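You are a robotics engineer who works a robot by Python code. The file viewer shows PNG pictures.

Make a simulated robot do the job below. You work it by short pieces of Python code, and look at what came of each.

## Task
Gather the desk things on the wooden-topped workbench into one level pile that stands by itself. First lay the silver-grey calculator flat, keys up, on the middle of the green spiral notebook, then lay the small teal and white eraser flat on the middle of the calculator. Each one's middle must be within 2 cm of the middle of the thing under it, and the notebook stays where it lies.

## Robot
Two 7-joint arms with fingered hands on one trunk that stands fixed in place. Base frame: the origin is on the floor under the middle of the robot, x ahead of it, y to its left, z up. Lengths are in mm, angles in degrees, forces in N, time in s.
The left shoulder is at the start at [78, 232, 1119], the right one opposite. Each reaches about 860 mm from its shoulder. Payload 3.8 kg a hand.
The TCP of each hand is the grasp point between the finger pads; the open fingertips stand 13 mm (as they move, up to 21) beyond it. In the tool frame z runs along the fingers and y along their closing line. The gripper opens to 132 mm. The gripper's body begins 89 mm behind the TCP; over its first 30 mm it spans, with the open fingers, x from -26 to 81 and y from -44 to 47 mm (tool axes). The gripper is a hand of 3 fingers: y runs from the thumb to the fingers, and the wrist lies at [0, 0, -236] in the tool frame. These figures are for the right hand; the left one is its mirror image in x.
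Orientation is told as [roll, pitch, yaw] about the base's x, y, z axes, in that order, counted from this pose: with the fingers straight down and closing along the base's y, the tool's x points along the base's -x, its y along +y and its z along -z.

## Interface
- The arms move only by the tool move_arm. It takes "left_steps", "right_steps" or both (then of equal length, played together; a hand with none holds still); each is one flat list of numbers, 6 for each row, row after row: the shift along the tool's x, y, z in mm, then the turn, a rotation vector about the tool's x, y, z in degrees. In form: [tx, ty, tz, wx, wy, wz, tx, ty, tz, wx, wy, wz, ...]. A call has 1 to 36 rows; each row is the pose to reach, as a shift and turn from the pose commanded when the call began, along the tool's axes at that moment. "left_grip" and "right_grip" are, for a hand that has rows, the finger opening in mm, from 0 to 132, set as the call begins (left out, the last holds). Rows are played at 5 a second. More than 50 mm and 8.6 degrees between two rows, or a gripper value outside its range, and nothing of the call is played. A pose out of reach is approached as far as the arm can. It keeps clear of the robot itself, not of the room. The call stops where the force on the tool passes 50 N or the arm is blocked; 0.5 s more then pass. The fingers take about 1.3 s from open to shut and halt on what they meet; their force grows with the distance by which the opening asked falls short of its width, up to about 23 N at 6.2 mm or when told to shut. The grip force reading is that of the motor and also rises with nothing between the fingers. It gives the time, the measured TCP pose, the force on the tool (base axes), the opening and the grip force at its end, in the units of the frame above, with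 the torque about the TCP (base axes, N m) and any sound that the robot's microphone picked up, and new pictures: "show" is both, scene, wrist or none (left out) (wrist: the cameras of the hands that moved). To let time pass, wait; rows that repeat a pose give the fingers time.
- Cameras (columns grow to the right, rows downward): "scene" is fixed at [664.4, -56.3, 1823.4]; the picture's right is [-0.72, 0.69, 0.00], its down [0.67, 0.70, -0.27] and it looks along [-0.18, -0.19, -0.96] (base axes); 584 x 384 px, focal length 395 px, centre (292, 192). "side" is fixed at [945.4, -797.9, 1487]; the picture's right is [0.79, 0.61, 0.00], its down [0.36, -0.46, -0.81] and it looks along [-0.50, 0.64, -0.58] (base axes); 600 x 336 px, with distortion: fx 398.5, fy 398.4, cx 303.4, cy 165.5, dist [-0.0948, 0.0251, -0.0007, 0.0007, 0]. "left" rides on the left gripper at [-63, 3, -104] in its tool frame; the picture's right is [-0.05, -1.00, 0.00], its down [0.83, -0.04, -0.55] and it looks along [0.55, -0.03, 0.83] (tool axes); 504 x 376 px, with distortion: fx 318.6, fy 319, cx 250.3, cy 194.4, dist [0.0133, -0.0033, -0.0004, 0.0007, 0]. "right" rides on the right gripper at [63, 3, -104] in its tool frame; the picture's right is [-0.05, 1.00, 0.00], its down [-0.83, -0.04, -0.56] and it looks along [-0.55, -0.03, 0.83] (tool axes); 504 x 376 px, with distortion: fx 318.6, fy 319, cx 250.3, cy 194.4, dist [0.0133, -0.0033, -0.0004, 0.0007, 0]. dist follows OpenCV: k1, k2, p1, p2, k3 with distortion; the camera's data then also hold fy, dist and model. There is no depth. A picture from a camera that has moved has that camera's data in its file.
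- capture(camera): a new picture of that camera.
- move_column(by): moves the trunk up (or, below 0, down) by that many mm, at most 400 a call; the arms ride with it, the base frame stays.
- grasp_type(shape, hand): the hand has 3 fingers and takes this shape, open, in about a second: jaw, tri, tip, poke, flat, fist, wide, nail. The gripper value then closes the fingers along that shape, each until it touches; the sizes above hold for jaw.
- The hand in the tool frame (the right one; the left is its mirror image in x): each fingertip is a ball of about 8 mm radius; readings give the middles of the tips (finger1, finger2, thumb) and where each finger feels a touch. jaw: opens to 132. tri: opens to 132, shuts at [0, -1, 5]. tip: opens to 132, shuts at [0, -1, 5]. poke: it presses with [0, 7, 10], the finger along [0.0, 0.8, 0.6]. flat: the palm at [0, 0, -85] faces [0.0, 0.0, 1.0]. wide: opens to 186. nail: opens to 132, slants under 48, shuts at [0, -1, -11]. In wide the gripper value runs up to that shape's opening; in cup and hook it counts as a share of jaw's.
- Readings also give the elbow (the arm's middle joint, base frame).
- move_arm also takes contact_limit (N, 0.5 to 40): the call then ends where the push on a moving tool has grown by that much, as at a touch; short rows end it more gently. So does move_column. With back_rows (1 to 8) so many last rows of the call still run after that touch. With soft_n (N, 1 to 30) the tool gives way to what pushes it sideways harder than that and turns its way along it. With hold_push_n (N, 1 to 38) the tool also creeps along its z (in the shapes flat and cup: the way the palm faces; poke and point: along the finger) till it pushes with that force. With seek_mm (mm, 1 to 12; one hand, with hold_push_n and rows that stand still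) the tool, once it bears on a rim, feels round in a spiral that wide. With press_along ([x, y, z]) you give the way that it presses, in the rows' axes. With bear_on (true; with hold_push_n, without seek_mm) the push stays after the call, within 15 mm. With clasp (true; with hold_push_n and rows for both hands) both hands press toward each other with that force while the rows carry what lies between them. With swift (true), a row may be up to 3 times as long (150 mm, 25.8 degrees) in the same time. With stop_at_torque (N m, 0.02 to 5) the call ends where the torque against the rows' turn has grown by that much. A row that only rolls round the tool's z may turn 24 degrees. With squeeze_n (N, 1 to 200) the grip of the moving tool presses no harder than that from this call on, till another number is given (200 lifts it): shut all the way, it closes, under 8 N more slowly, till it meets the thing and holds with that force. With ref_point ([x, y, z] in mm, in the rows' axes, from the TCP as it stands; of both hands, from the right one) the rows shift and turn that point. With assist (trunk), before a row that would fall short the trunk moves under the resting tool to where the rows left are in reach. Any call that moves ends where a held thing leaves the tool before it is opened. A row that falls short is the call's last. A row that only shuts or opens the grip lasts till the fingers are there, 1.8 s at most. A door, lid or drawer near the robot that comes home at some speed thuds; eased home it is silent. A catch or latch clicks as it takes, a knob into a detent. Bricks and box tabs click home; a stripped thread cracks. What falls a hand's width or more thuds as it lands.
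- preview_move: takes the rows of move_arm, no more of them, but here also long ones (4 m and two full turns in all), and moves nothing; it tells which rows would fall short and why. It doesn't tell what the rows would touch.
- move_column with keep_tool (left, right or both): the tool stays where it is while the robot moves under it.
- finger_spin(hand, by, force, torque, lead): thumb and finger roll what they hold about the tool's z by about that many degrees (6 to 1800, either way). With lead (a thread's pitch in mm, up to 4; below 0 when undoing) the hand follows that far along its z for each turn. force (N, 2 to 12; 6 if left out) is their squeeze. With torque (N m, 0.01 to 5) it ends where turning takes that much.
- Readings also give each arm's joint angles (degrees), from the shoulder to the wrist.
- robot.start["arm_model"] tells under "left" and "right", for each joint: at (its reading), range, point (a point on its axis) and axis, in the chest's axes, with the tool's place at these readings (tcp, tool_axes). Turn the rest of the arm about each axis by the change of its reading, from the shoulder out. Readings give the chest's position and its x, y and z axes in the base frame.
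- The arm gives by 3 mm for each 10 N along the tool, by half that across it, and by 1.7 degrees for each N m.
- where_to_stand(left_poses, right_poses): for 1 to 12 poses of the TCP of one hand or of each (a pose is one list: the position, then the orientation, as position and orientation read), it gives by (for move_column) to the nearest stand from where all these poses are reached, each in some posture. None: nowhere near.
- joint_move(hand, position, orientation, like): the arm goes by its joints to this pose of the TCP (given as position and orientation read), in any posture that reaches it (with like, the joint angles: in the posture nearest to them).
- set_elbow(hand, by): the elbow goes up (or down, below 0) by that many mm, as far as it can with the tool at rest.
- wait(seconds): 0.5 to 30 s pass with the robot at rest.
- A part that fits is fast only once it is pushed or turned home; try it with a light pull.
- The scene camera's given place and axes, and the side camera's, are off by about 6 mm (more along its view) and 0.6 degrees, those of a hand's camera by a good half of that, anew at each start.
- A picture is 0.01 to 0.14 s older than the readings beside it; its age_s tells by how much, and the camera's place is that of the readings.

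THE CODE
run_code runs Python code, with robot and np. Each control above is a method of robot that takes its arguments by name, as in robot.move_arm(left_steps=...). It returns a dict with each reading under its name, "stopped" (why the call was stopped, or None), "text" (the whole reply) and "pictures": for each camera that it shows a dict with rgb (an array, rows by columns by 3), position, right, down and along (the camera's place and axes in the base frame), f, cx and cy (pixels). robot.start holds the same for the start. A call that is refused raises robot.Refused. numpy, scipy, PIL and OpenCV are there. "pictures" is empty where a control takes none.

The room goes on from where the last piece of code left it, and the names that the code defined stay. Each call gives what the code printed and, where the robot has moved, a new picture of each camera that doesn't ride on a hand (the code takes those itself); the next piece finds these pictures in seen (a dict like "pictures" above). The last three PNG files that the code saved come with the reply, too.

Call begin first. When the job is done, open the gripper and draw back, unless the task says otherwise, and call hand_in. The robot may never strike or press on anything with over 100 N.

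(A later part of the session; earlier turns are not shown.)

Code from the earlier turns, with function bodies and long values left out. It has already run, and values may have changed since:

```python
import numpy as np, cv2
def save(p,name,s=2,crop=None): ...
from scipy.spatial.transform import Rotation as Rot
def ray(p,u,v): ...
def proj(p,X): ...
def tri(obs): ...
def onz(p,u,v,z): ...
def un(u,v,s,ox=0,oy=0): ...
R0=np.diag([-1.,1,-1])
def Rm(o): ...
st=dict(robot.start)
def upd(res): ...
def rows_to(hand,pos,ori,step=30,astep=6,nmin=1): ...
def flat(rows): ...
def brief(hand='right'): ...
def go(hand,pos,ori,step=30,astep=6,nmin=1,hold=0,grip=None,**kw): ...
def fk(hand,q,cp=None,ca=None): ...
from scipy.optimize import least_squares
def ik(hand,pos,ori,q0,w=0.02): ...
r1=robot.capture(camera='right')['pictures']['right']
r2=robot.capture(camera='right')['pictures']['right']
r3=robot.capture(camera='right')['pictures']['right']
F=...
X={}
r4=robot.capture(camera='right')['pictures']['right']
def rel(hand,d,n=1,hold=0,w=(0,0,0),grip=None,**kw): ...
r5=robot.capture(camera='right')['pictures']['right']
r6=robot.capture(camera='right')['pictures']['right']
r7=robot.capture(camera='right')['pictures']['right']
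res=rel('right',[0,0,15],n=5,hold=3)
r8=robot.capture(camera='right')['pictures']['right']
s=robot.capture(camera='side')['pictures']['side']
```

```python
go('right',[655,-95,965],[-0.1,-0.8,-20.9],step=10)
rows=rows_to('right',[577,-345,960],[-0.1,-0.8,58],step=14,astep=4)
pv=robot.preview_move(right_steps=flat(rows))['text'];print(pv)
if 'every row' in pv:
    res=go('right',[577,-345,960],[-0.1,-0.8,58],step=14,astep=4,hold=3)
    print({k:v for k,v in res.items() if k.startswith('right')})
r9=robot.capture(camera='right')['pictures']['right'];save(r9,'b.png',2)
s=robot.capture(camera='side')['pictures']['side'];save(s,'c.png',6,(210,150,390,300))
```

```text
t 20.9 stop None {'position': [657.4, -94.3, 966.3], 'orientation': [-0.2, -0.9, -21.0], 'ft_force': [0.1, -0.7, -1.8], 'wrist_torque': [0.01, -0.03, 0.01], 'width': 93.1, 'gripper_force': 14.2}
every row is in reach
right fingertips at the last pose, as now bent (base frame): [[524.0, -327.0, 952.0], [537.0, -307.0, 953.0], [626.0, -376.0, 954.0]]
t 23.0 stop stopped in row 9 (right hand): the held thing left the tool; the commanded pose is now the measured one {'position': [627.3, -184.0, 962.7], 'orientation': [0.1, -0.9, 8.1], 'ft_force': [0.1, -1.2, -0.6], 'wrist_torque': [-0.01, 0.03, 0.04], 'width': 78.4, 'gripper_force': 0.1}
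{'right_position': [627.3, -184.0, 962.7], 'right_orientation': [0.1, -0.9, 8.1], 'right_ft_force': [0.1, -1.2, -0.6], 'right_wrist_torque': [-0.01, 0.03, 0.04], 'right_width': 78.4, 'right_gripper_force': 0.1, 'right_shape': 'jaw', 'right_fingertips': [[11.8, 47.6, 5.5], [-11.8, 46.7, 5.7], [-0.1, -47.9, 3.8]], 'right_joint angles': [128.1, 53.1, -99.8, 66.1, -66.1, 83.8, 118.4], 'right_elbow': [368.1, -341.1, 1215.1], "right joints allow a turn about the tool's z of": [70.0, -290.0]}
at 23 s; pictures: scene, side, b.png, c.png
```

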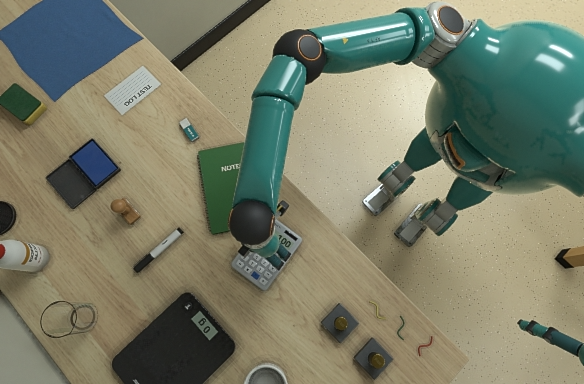

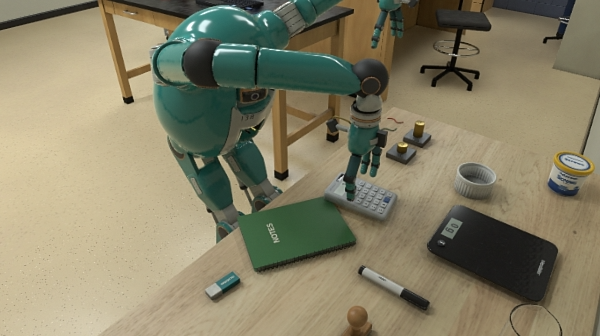

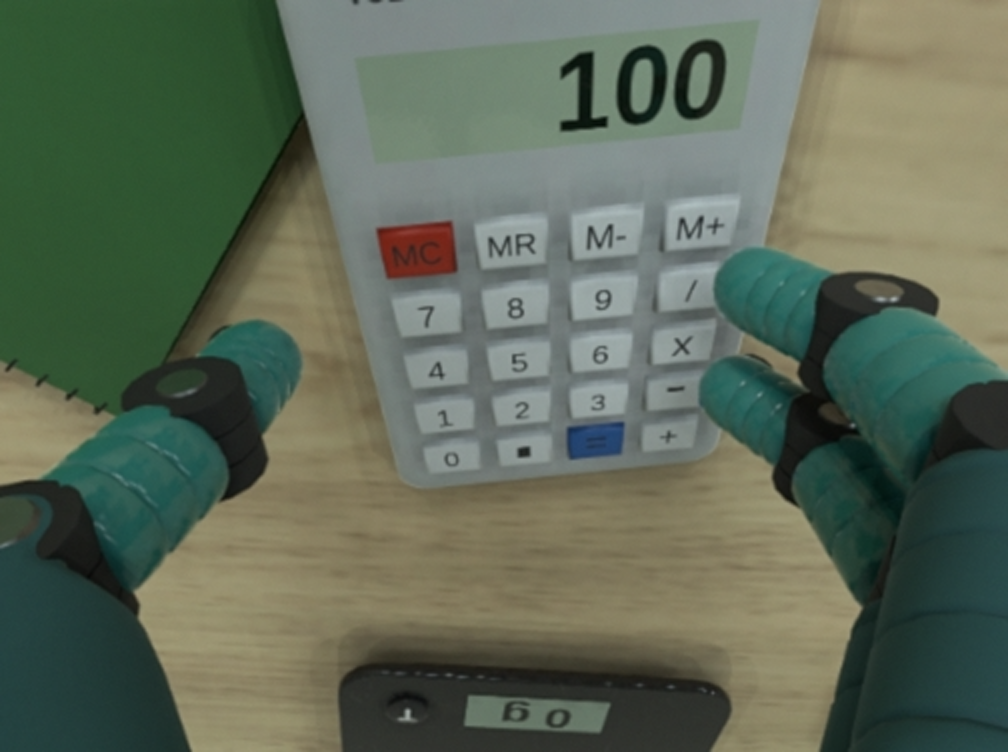

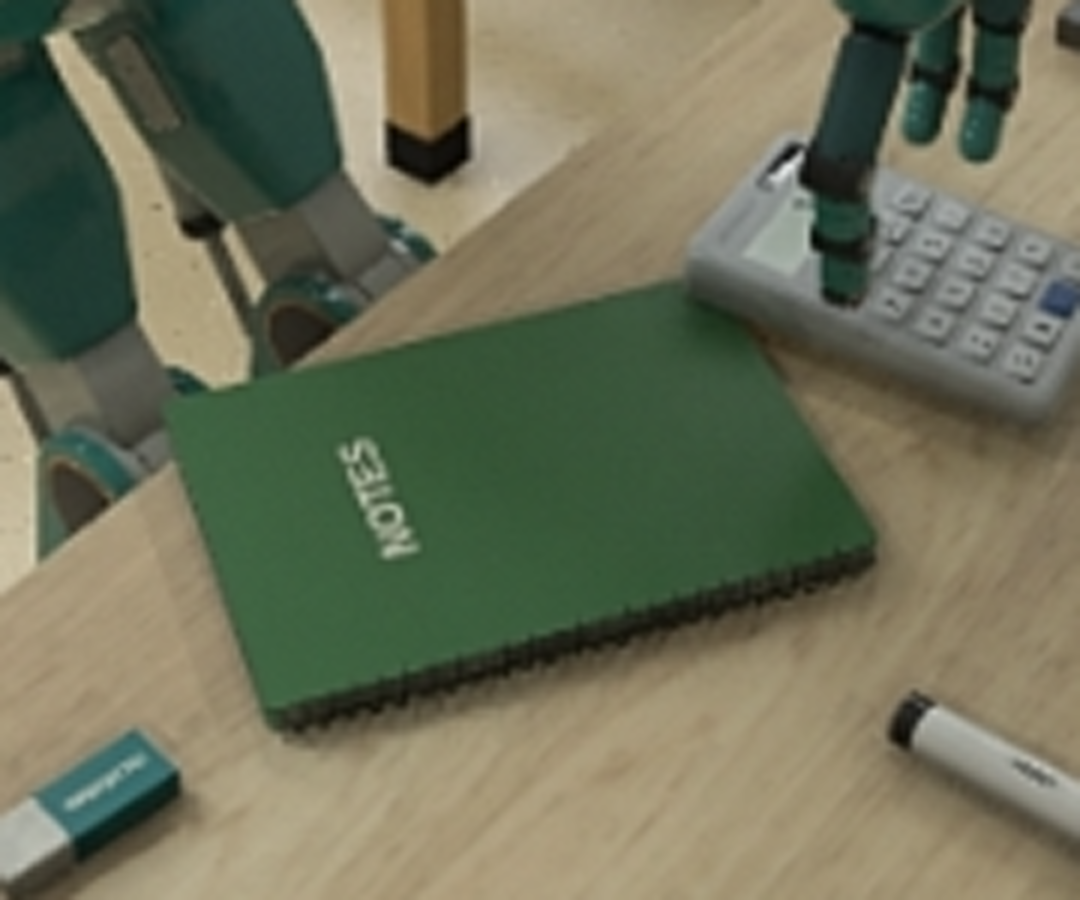

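```python
print(res['text'])
go('right',[600,-182,1010],[0,-1,5],hold=3,grip=132)
ra=robot.capture(camera='right')['pictures']['right'];save(ra,'a.png',3)
go('right',[540,-230,1040],[0,-1,5],hold=3)
rb=robot.capture(camera='right')['pictures']['right'];save(rb,'b.png',3)
s=robot.capture(camera='side')['pictures']['side'];save(s,'c.png',10,(310,150,420,250))
```

```text
t: 23.0
left_position: [398.8, 328.6, 1102.3]
left_orientation: [0.0, 0.0, 0.1]
left_ft_force: [-0.3, 0.1, 0.4]
left_wrist_torque: [-0.01, 0.01, -0.02]
left_width: 132.1
left_gripper_force: 0.0
left_shape: jaw
left_fingertips: [[-12.4, 74.2, 4.6], [11.6, 73.6, 4.2], [0.2, -74.5, 4.0]]
left_joint angles: [146.2, 98.0, -91.8, 110.9, -60.5, 105.7, -44.4]
left_elbow: [179.2, 511.2, 1245.9]
right_position: [627.3, -184.0, 962.7]
right_orientation: [0.1, -0.9, 8.1]
right_ft_force: [0.1, -1.2, -0.6]
right_wrist_torque: [-0.01, 0.03, 0.04]
right_width: 78.4
right_gripper_force: 0.1
right_shape: jaw
right_fingertips: [[11.8, 47.6, 5.5], [-11.8, 46.7, 5.7], [-0.1, -47.9, 3.8]]
right_joint angles: [128.1, 53.1, -99.8, 66.1, -66.1, 83.8, 118.4]
right_elbow: [368.1, -341.1, 1215.1]
right joints allow a turn about the tool's z of: [70.0, -290.0]
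trunk travel left (down, up): [-399.0, 83.0]
chest position: [32.5, 0.9, 1099.7]
chest axes: [[0.9137, -0.0001, -0.4063], [0.0, 1.0, -0.0003], [0.4063, 0.0003, 0.9137]]
stopped in row 9 (right hand): the held thing left the tool; the commanded pose is now the measured one
t 24.1 stop None {'position': [599.6, -182.9, 1010.0], 'orientation': [0.2, -1.1, 4.7], 'ft_force': [0.0, -0.3, 0.3], 'wrist_torque': [0.01, -0.01, 0.01], 'width': 131.0, 'gripper_force': 0.0}
t 25.5 stop None {'position': [539.4, -231.3, 1041.8], 'orientation': [-0.2, -1.1, 5.2], 'ft_force': [-0.2, 0.6, -0.8], 'wrist_torque': [0.0, 0.0, 0.04], 'width': 131.0, 'gripper_force': 0.1}
at 26 s; pictures: scene, side, a.png, b.png, c.png
```

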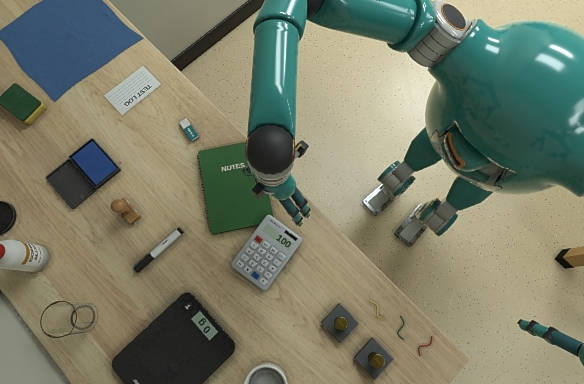

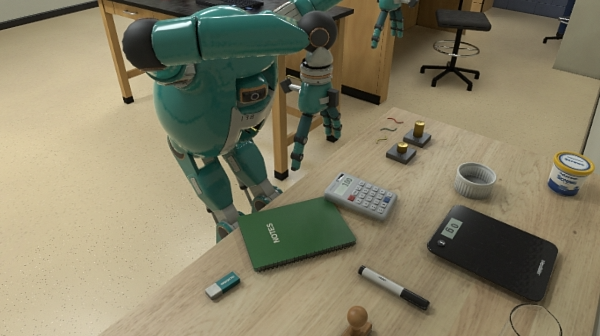

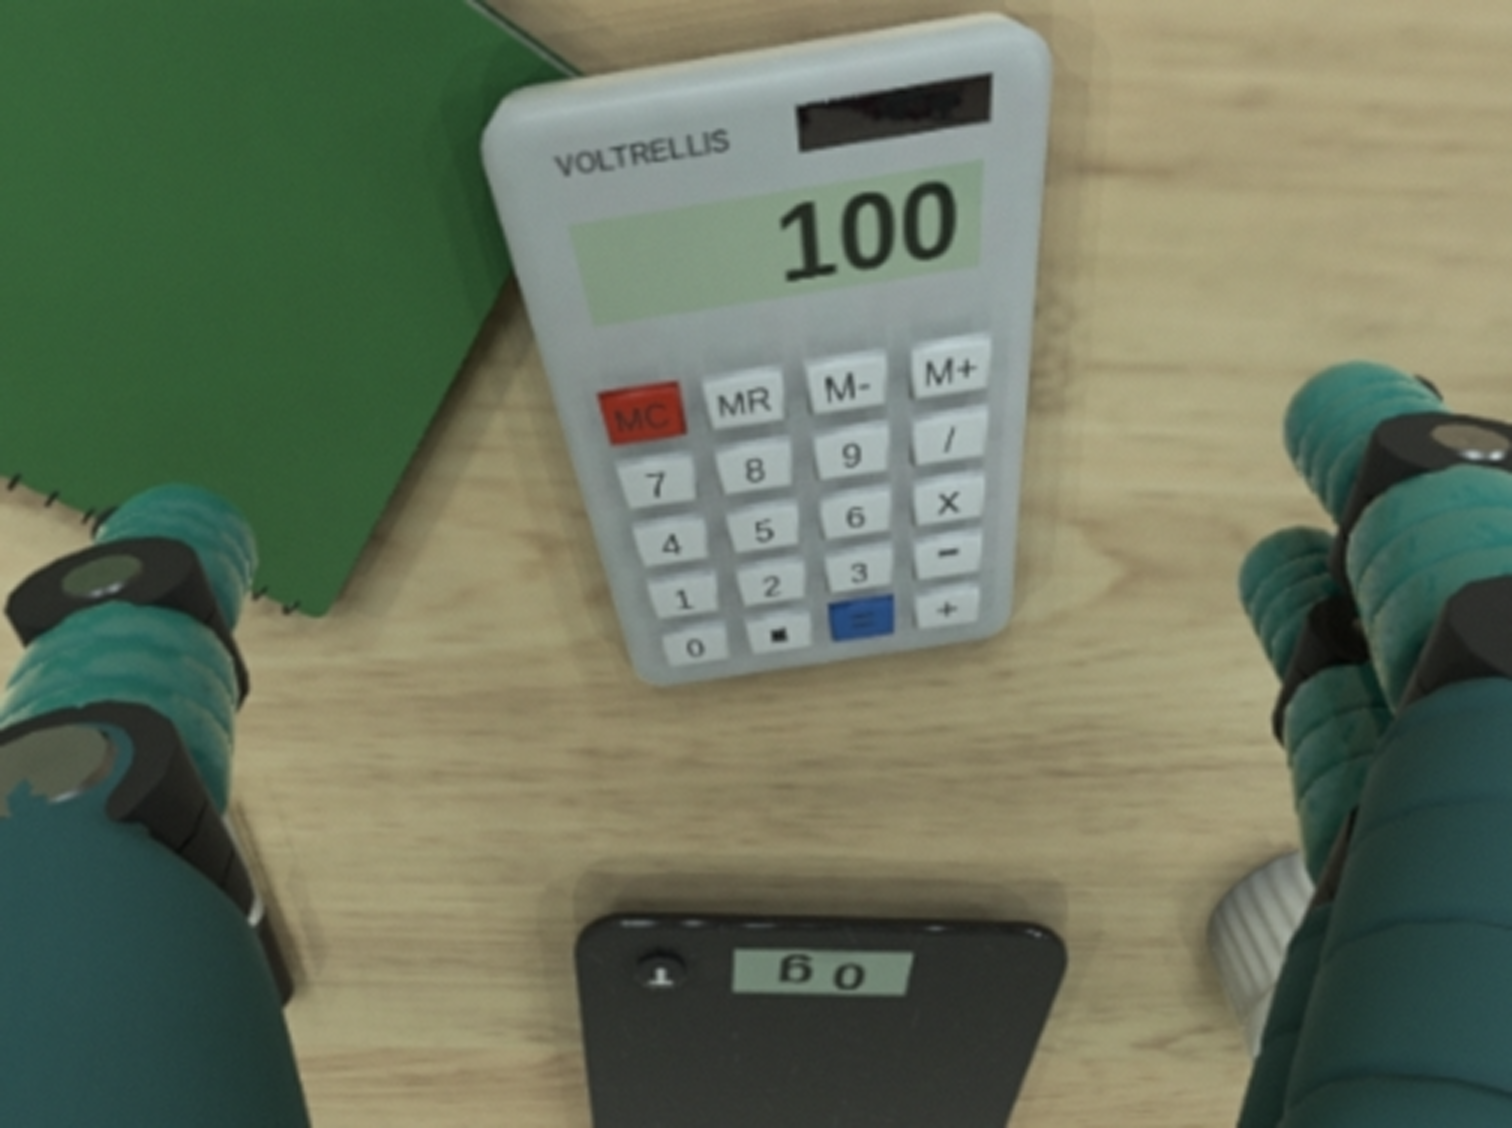

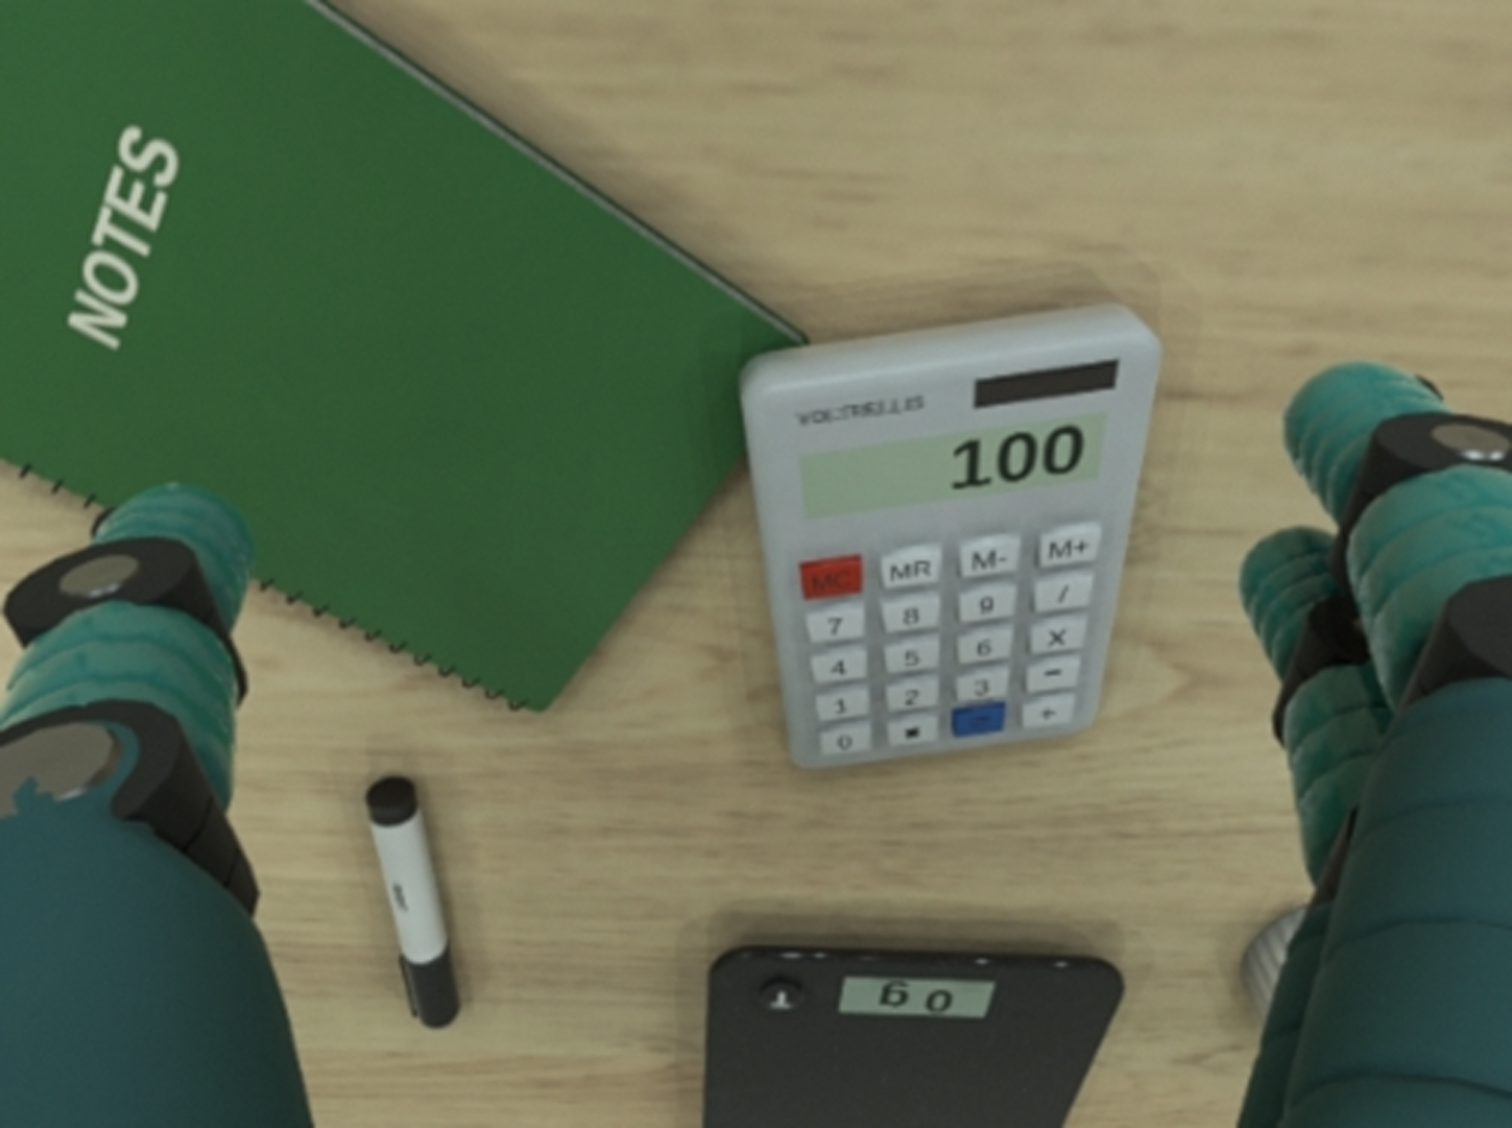

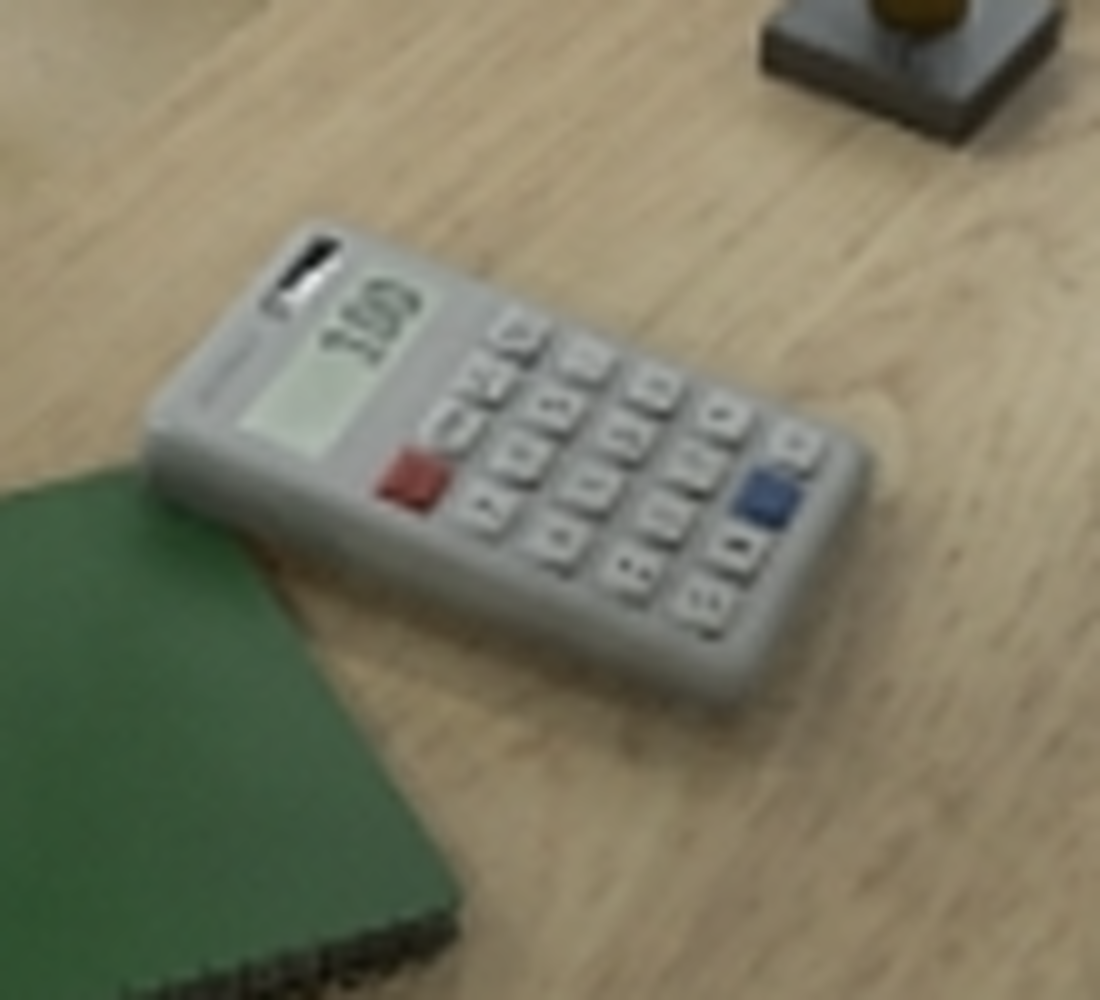

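```python
G={'dTL':((569,225),(799,455),(357,58)),'dTR':((984,160),(1106,414),(759,21)),'dBL':((596,326),(805,519),(376,164)),'dBR':((978,265),(1098,477),(739,128)),
'dot':((779,634),(912,732),(524,452)),'five':((764,530),(911,657),(519,362)),'MR':((745,402),(910,569),(511,245)),'plus':((947,608),(1048,713),(668,436))}
# earlier views, incl. close ones
F2={'dTL':(436,42),'dTR':(1029,2),'dBL':(472,202),'dBR':(1009,168),'dot':(712,665),'five':(697,521),'MR':(676,334),'plus':(933,654)}
F6={'dTL':(205,54),'dTR':(782,15),'dBL':(248,200),'dBR':(754,169),'dot':(474,567),'five':(461,461),'MR':(440,314),'plus':(660,558)}
F8={'dTL':(187,57),'dTR':(753,19),'dBL':(233,200),'dBR':(729,171),'dot':(461,566),'five':(446,460),'MR':(423,314),'plus':(646,557)}
keys=list(G)
def adj(p,c):
    M=np.array([p['right'],p['down'],p['along']]).T
    M2=M@Rot.from_rotvec(c[3:6],degrees=True).as_matrix()
    q=dict(p);q['position']=np.array(p['position'])+M@c[:3];q['right'],q['down'],q['along']=M2.T;return q
obs0=[(r1,{k:un(*F[k][0],3) for k in keys}),(r2,{k:un(*F[k][1],3) for k in keys}),(r3,{k:un(*F[k][2],3) for k in keys}),(r4,{k:un(*F2[k],3) for k in keys}),(r6,{k:un(*F6[k],2) for k in keys})]
obs1=[(ra,{k:un(*G[k][0],3) for k in keys}),(rb,{k:un(*G[k][1],3) for k in keys}),(r9,{k:un(*G[k][2],2) for k in keys})]
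c0=np.array([668,-83,899.5])
def f(x):
    c=x[:6];P=x[6:30].reshape(8,3);T=x[30:36]
    P1=(P-c0)@Rot.from_rotvec(T[3:],degrees=True).as_matrix().T+T[:3]
    e=[c[:3]/3*.5,c[3:]/.4*.5]
    for p,o in obs0: e.append((proj(adj(p,c),P)-np.array([o[k] for k in keys])).ravel())
    for p,o in obs1: e.append((proj(adj(p,c),P1)-np.array([o[k] for k in keys])).ravel())
    kn=x[36:39]
    for p,a in zip((r1,r2,r3,r4),F['knot']+((1166,347),)): e.append(proj(adj(p,c),kn)[0]-un(*a,3))
    e.append([(kn[2]-899.5)*2])
    return np.concatenate(e)
x0=np.r_[np.zeros(6),np.array([X[k] for k in keys]).ravel(),625,-175,905,0,0,30,X['knot']]
s_=least_squares(f,x0);x=s_.x;camc=x[:6]
print('rms',np.sqrt((s_.fun**2).mean()),'cam',camc.round(2));P0=x[6:30].reshape(8,3);print(dict(zip(keys,P0.round(1).tolist())));print(x[30:].round(1))
R1=Rot.from_rotvec(x[33:36],degrees=True).as_matrix()
Q=np.array([onz(adj(r2,camc),*un(u,v,3),z) for (u,v),z in zip([(482,190),(1042,180),(953,723),(586,729)],[916,916,911,911])]);print(Q.round(1),Q.mean(0))
print([(np.linalg.norm(Q[(i+1)%4]-Q[i]).round(1),np.degrees(np.arctan2(*(Q[(i+1)%4]-Q[i])[1::-1])).round(1)) for i in range(4)])
print('euler now',Rot.from_matrix(R1@Rot.from_euler('z',-20.5,degrees=True).as_matrix()).as_euler('xyz',degrees=True))
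```

```text
rms 0.7347635306190111 cam [-17.36   6.64   5.55   0.39   0.54  -0.51]
{'dTL': [605.2, -117.3, 917.8], 'dTR': [631.1, -45.4, 918.8], 'dBL': [624.0, -124.1, 917.1], 'dBR': [649.8, -51.9, 917.1], 'dot': [716.4, -128.4, 914.9], 'five': [685.4, -117.1, 915.5], 'MR': [653.0, -105.6, 917.4], 'plus': [731.0, -87.6, 914.7]}
[ 626.9 -172.9  904.9   -3.6    4.    29.6  693.9  -31.5  899.3]
[[ 583.1 -121.8  916. ]
 [ 617.8  -26.8  916. ]
 [ 750.4  -74.9  911. ]
 [ 716.6 -169.3  911. ]] [666.96704728 -98.20584406 913.5       ]
[(np.float64(101.1), np.float64(69.9)), (np.float64(141.1), np.float64(-19.9)), (np.float64(100.3), np.float64(-109.7)), (np.float64(141.8), np.float64(160.4))]
euler now [-3.89460493  3.53631693  9.01594547]
at 26 s; pictures: none, as the robot has not moved
```

```python
def f2(x):
    e=f(x);e[:3]*=30;e[3:6]*=3;return e
s_=least_squares(f2,x0);x=s_.x;camc=x[:6]
print('rms',np.sqrt((s_.fun**2).mean()),'cam',camc.round(2));P0=x[6:30].reshape(8,3);print(dict(zip(keys,P0.round(1).tolist())));print(x[30:].round(1))
R1=Rot.from_rotvec(x[33:36],degrees=True).as_matrix()
Q=np.array([onz(adj(r2,camc),*un(u,v,3),z) for (u,v),z in zip([(482,190),(1042,180),(953,723),(586,729)],[916,916,911,911])]);print(Q.round(1),Q.mean(0))
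print([(np.linalg.norm(Q[(i+1)%4]-Q[i]).round(1),np.degrees(np.arctan2(*(Q[(i+1)%4]-Q[i])[1::-1])).round(1)) for i in range(4)])
print('euler now',Rot.from_matrix(R1@Rot.from_euler('z',-20.5,degrees=True).as_matrix()).as_euler('xyz',degrees=True))
Q1=(Q-c0)@R1.T+x[30:33];print(Q1.round(1),Q1.mean(0))
for p,uv in ((rb,(545,712)),(rb,(812,343)),(ra,(325,618))): print(onz(adj(p,camc),*un(*uv,3),911).round(1))
print(tri([(adj(rb,camc),*un(545,712,3)),(adj(ra,camc),*un(325,618,3)),(adj(r1,camc),*un(455,665,3))]))
save(r7,'a.png',7,(20,140,170,300));save(r7,'b.png',7,(350,100,504,300))
```

```text
rms 0.9768187171650161 cam [-0.09  0.03  0.06  0.27  0.49 -0.28]
{'dTL': [604.3, -98.0, 918.4], 'dTR': [630.4, -26.3, 919.8], 'dBL': [623.1, -104.9, 917.7], 'dBR': [649.0, -32.9, 918.3], 'dot': [715.3, -109.4, 915.9], 'five': [684.4, -98.1, 916.4], 'MR': [652.1, -86.4, 918.1], 'plus': [729.9, -68.7, 916.0]}
[ 627.5 -172.6  906.6   -4.     4.2   29.6  693.7  -12.3  899.3]
[[ 581.8 -102.7  916. ]
 [ 617.    -7.5  916. ]
 [ 750.2  -56.3  911. ]
 [ 715.7 -150.9  911. ]] [666.16692157 -79.35405595 913.5       ]
[(np.float64(101.4), np.float64(69.7)), (np.float64(141.9), np.float64(-20.1)), (np.float64(100.7), np.float64(-110.0)), (np.float64(142.4), np.float64(160.2))]
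euler now [-4.3104      3.76085513  8.94600117]
[[ 563.3 -230.5  931.5]
 [ 546.8 -130.8  923.9]
 [ 686.1 -108.2  909.5]
 [ 703.  -207.2  917. ]] [ 624.80724185 -169.17468878  920.48798506]
[ 689.  -289.9  911. ]
[ 560.9 -212.6  911. ]
[ 687.8 -288.8  911. ]
(array([ 690.4, -290.2,  909.2]), [0.3, 1.0, 0.7])
at 26 s; pictures: a.png, b.png
```

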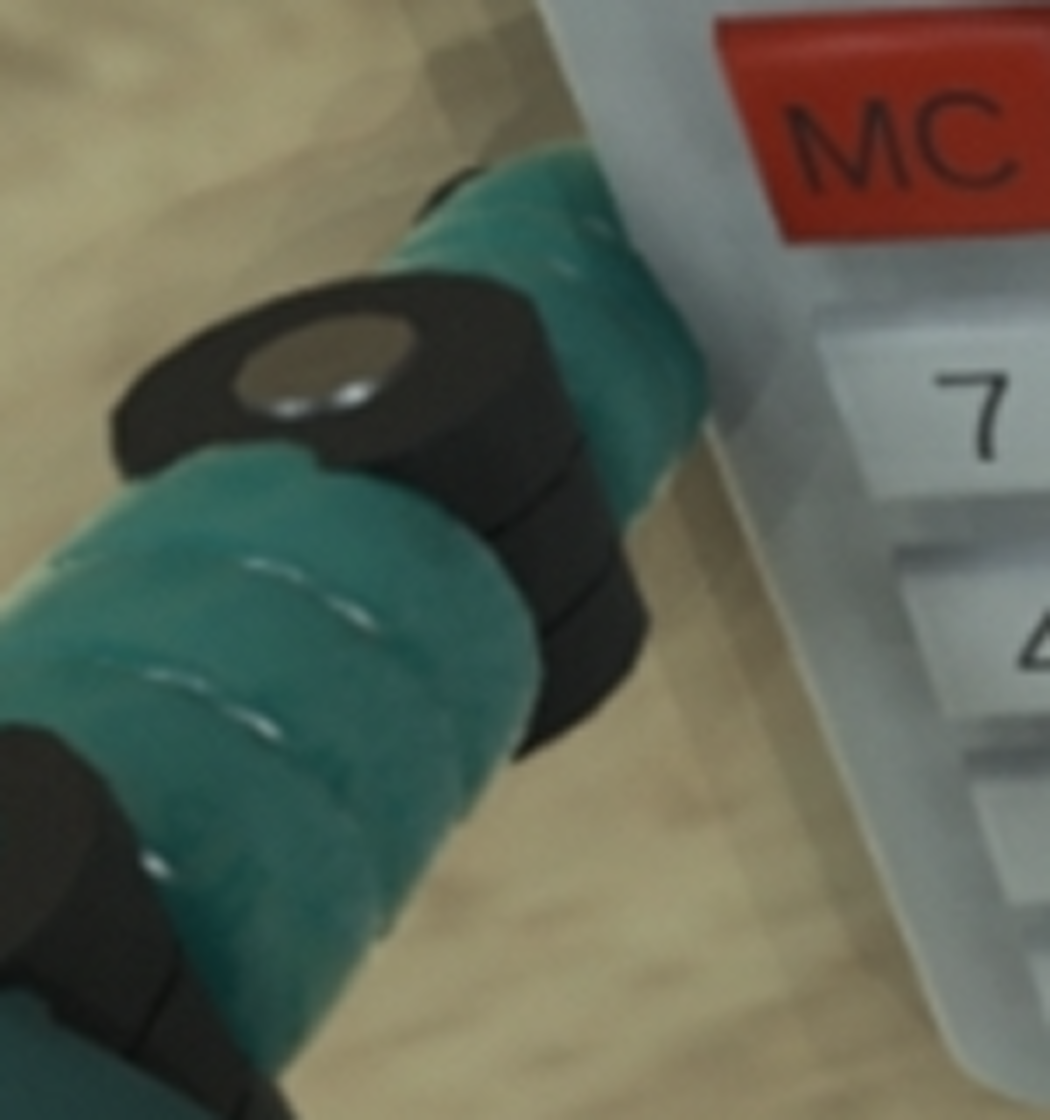

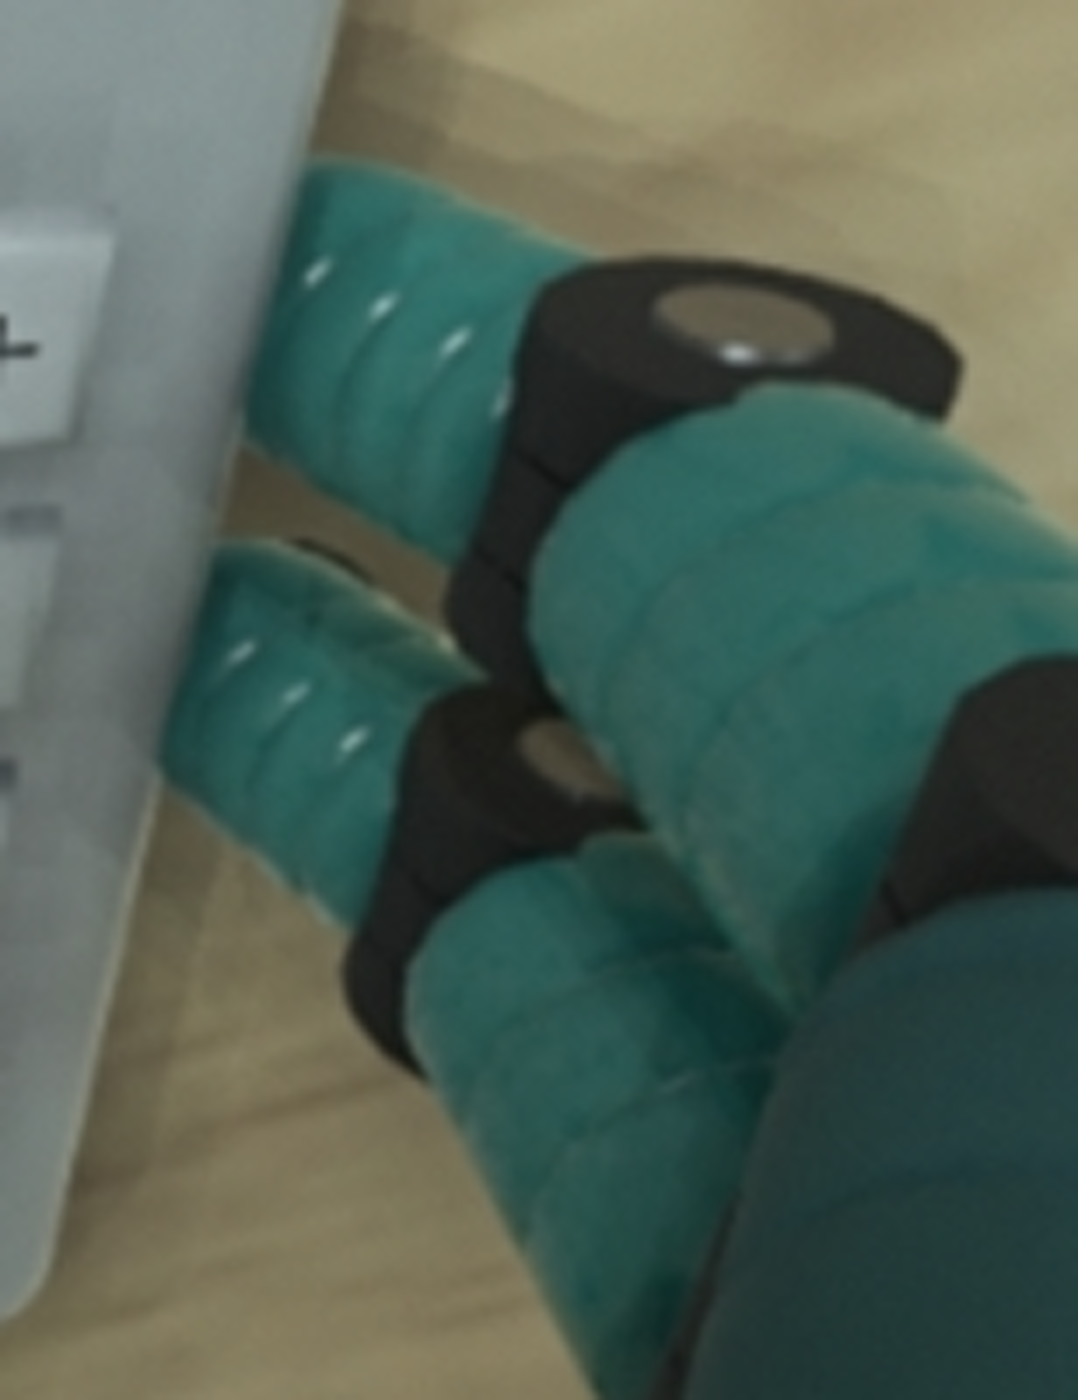

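```python
oc=[-4.3,3.8,9.0];Rc_=Rot.from_euler('xyz',oc,degrees=True).as_matrix()
bc=R1@(np.array([666.2,-79.4,899.5])-c0)+x[30:33]
tg=bc+Rc_@np.array([-1.5,-2.5,11]);print(bc,tg)
go('right',tg+Rc_@[0,0,60],oc,hold=3,grip=120)
go('right',tg+Rc_@[0,0,30],oc,step=10,hold=3)
print(tg+Rc_@[0,0,30],st['right_fingertips'])
rc=robot.capture(camera='right')['pictures']['right'];save(rc,'b.png',2)
s=robot.capture(camera='side')['pictures']['side'];save(s,'c.png',10,(310,150,420,250))
```

```text
[ 624.11774502 -170.3801697   906.55691852] [ 623.63071381 -172.14629899  917.78828478]
t 27.3 stop None {'position': [628.6, -167.8, 976.4], 'orientation': [-4.4, 4.0, 9.0], 'ft_force': [-0.2, 0.5, -0.3], 'wrist_torque': [0.02, 0.01, 0.03], 'width': 119.1, 'gripper_force': 0.3}
t 28.5 stop None {'position': [624.4, -168.5, 948.7], 'orientation': [-4.3, 3.9, 8.8], 'ft_force': [0.4, 0.0, -0.9], 'wrist_torque': [-0.02, 0.0, -0.01], 'width': 119.1, 'gripper_force': 0.0}
[ 625.23704719 -169.61448039  947.63806849] [[12.2, 68.2, 5.2], [-12.5, 67.6, 5.3], [0.0, -69.1, 4.1]]
at 29 s; pictures: scene, side, b.png, c.png
```

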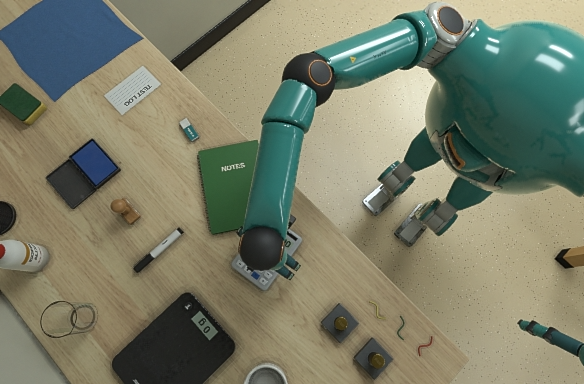

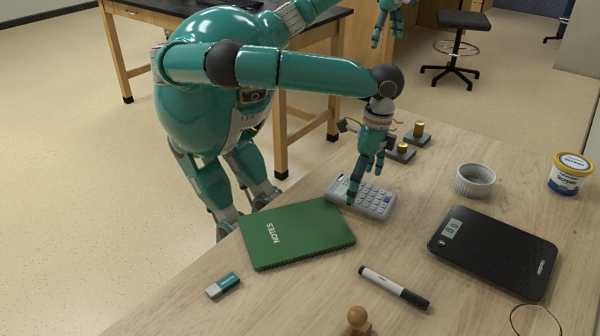

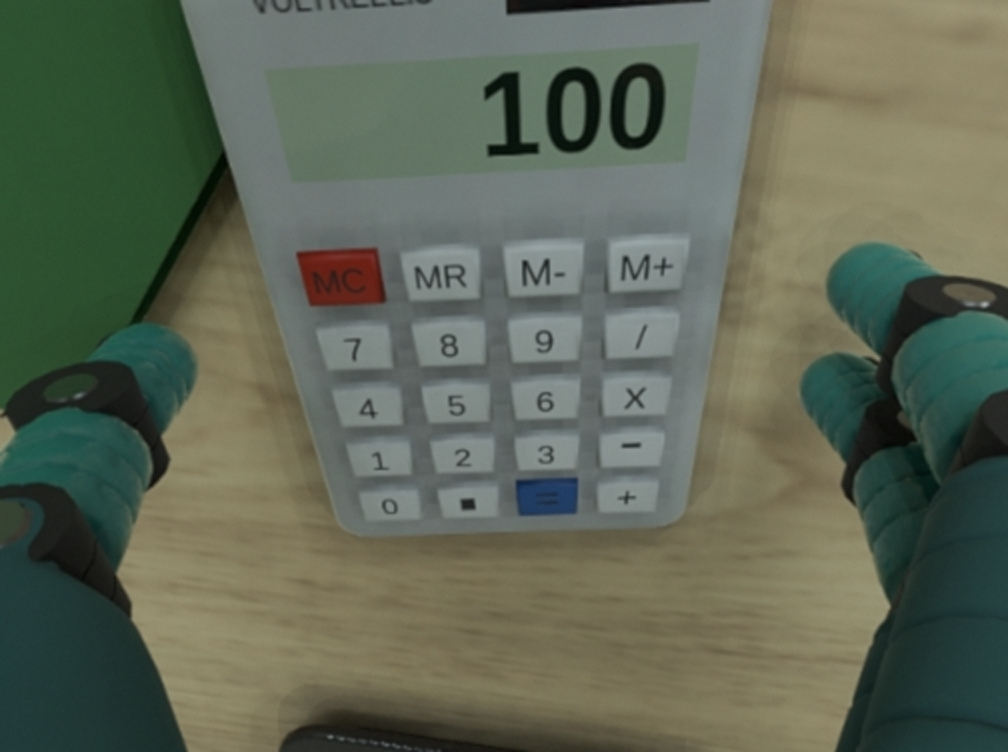

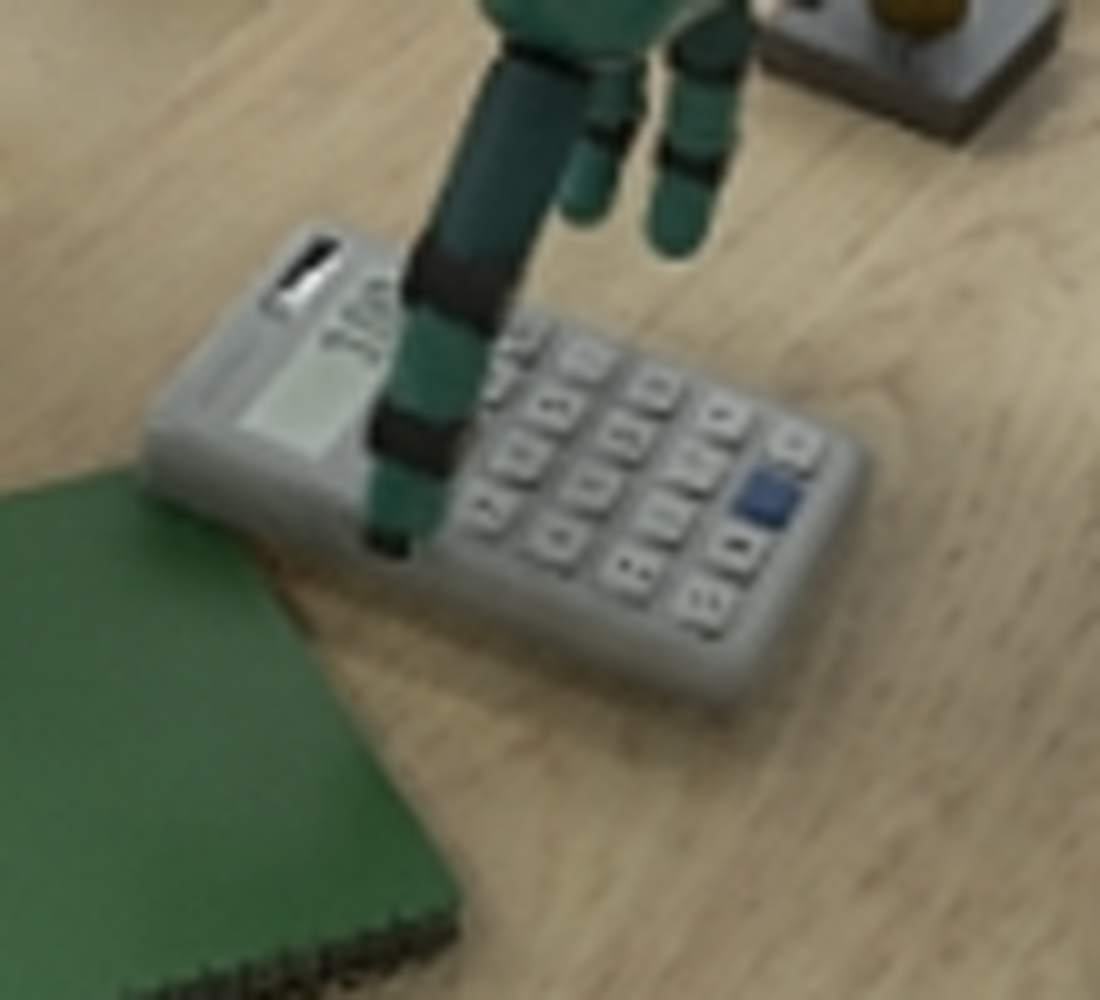

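```python
d=tg-np.array(st['right_position'])
rel('right',d*0.7+[0,-0.5,0],n=5,contact_limit=4)
if not st['stopped']:
    res=rel('right',Rc_@[0,0,-13],n=10,contact_limit=3)
print({k:v for k,v in res.items() if k.startswith('right')})
rd=robot.capture(camera='right')['pictures']['right'];save(rd,'b.png',2)
s=robot.capture(camera='side')['pictures']['side'];save(s,'c.png',10,(310,150,420,250))
```

```text
t 30.0 stop None {'position': [624.3, -171.5, 925.1], 'orientation': [-4.3, 3.9, 8.8], 'ft_force': [-0.5, -0.2, 0.5], 'wrist_torque': [-0.01, -0.01, -0.02], 'width': 119.1, 'gripper_force': 0.0}
t 32.3 stop stopped in row 9 (right hand): the force on the tool changed by as much as was asked; the commanded pose now lies on the row's line, as far along as the tool got {'position': [623.5, -171.9, 918.7], 'orientation': [-3.9, 3.7, 9.0], 'ft_force': [0.4, 0.3, 0.4], 'wrist_torque': [0.04, -0.04, 0.04], 'width': 119.1, 'gripper_force': 0.0}
{'right_position': [623.5, -171.9, 918.7], 'right_orientation': [-3.9, 3.7, 9.0], 'right_ft_force': [0.4, 0.3, 0.4], 'right_wrist_torque': [0.04, -0.04, 0.04], 'right_width': 119.1, 'right_gripper_force': 0.0, 'right_shape': 'jaw', 'right_fingertips': [[12.2, 68.2, 5.2], [-12.5, 67.6, 5.3], [0.0, -69.1, 4.1]], 'right_touch': [None, [-16.4, 74.2, 12.3], None], 'right_joint angles': [125.1, 46.2, -101.7, 61.4, -67.2, 85.5, 118.3], 'right_elbow': [387.6, -311.3, 1193.0], "right joints allow a turn about the tool's z of": [70.0, -290.0]}
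at 32 s; pictures: scene, side, b.png, c.png
```

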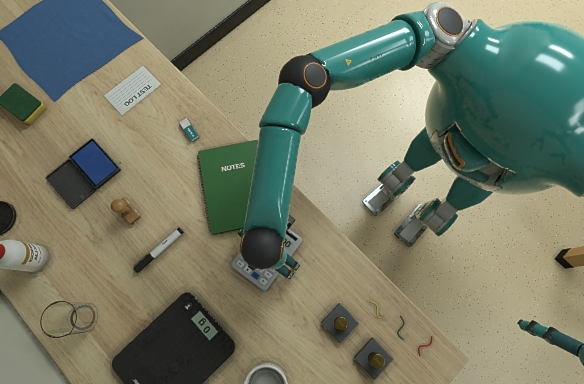

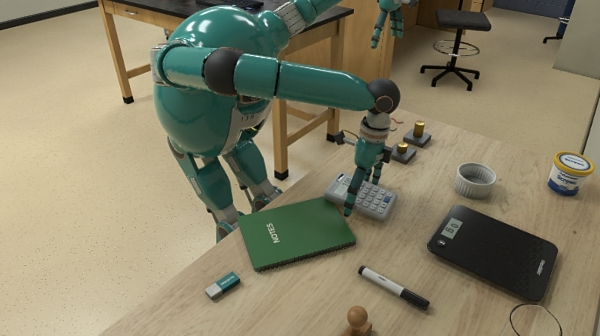

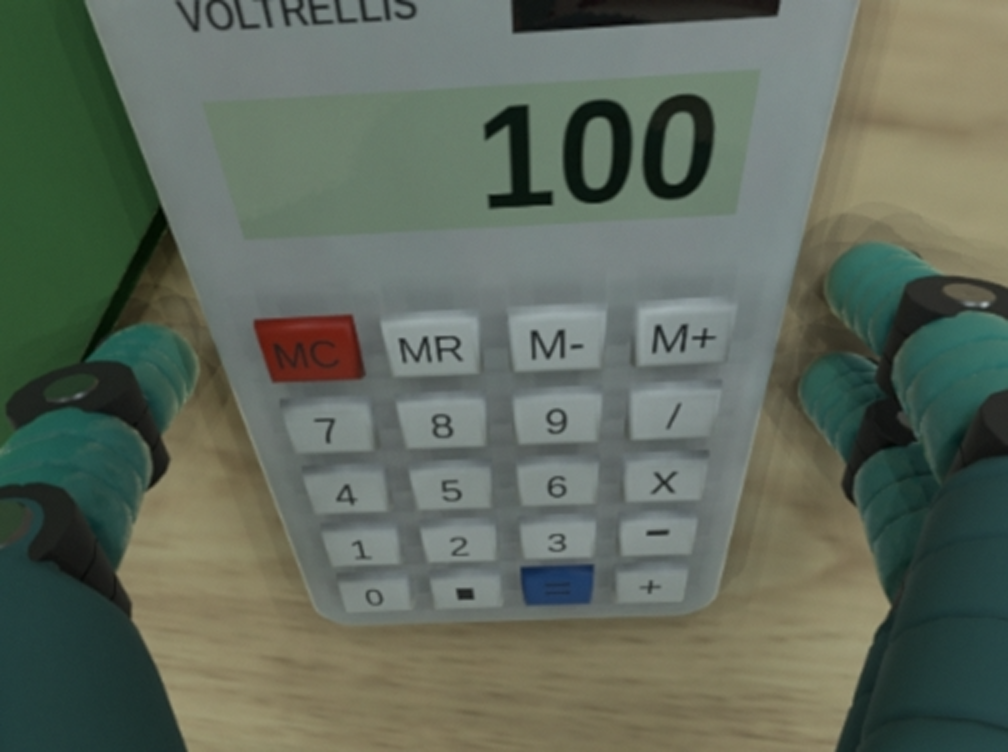

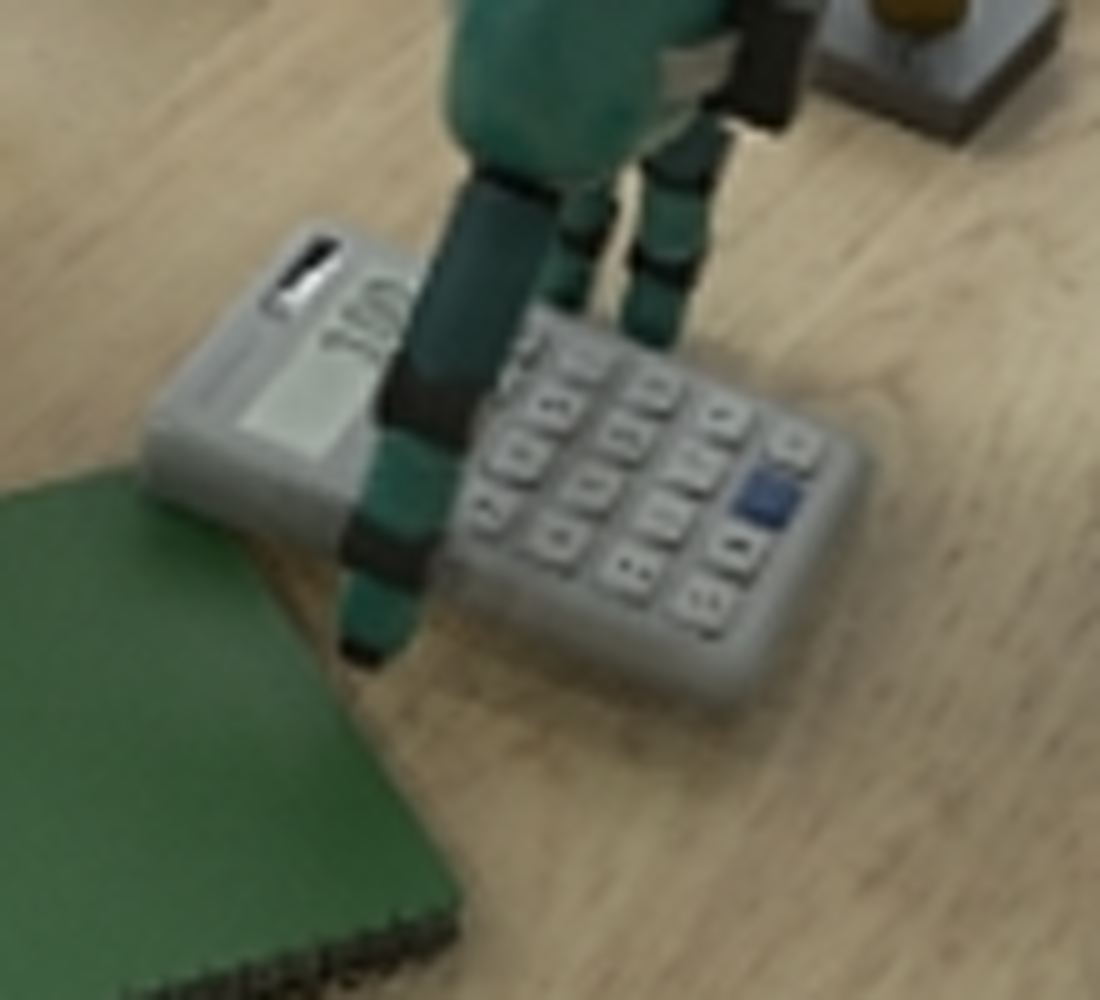

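```python
Rz0=Rot.from_euler('z',-20.3,degrees=True).as_matrix()
MOD=(P0-np.array([666.2,-79.4,899.5]))@Rz0   # calculator frame
def pnp(p,uv,tp,to):
    p=adj(p,camc);Rt=Rm(to)@R0   # upright-style axes
    def g(y): return (proj(p,(MOD@Rot.from_rotvec(y[3:],degrees=True).as_matrix().T+y[:3])@Rt.T+tp)-uv).ravel()
    s=least_squares(g,[0,0,-12,0,0,0]);return s.x.round(1),np.sqrt((s.fun**2).mean()).round(2)
def uvs(D): return np.array([un(*D[k],2) for k in keys])
print('r6',pnp(r6,uvs(F6),np.array([669.2,-84.1,911.9]),[-0.1,-0.8,-20.9]))
print('r8',pnp(r8,uvs(F8),np.array([668.0,-83.3,928.3]),[-0.2,-0.8,-20.9]))
FD={'dTL':(204,102),'dTR':(760,69),'dBL':(244,239),'dBR':(736,213),'dot':(465,594),'five':(451,491),'MR':(431,349),'plus':(650,587)}
print('now',pnp(rd,uvs(FD),np.array(st['right_position']),st['right_orientation']))
```

```text
r6 (array([ -4.7,   3.6, -11.9,  -0.1,   0.9,   0.6]), np.float64(0.17))
r8 (array([ -3. ,   1.4, -12.5,   0.1,   0.4,   0.6]), np.float64(0.25))
now (array([  2.3,   1. , -11.3,   0. ,  -0.3,   0.4]), np.float64(0.23))
at 32 s; pictures: none, as the robot has not moved
```

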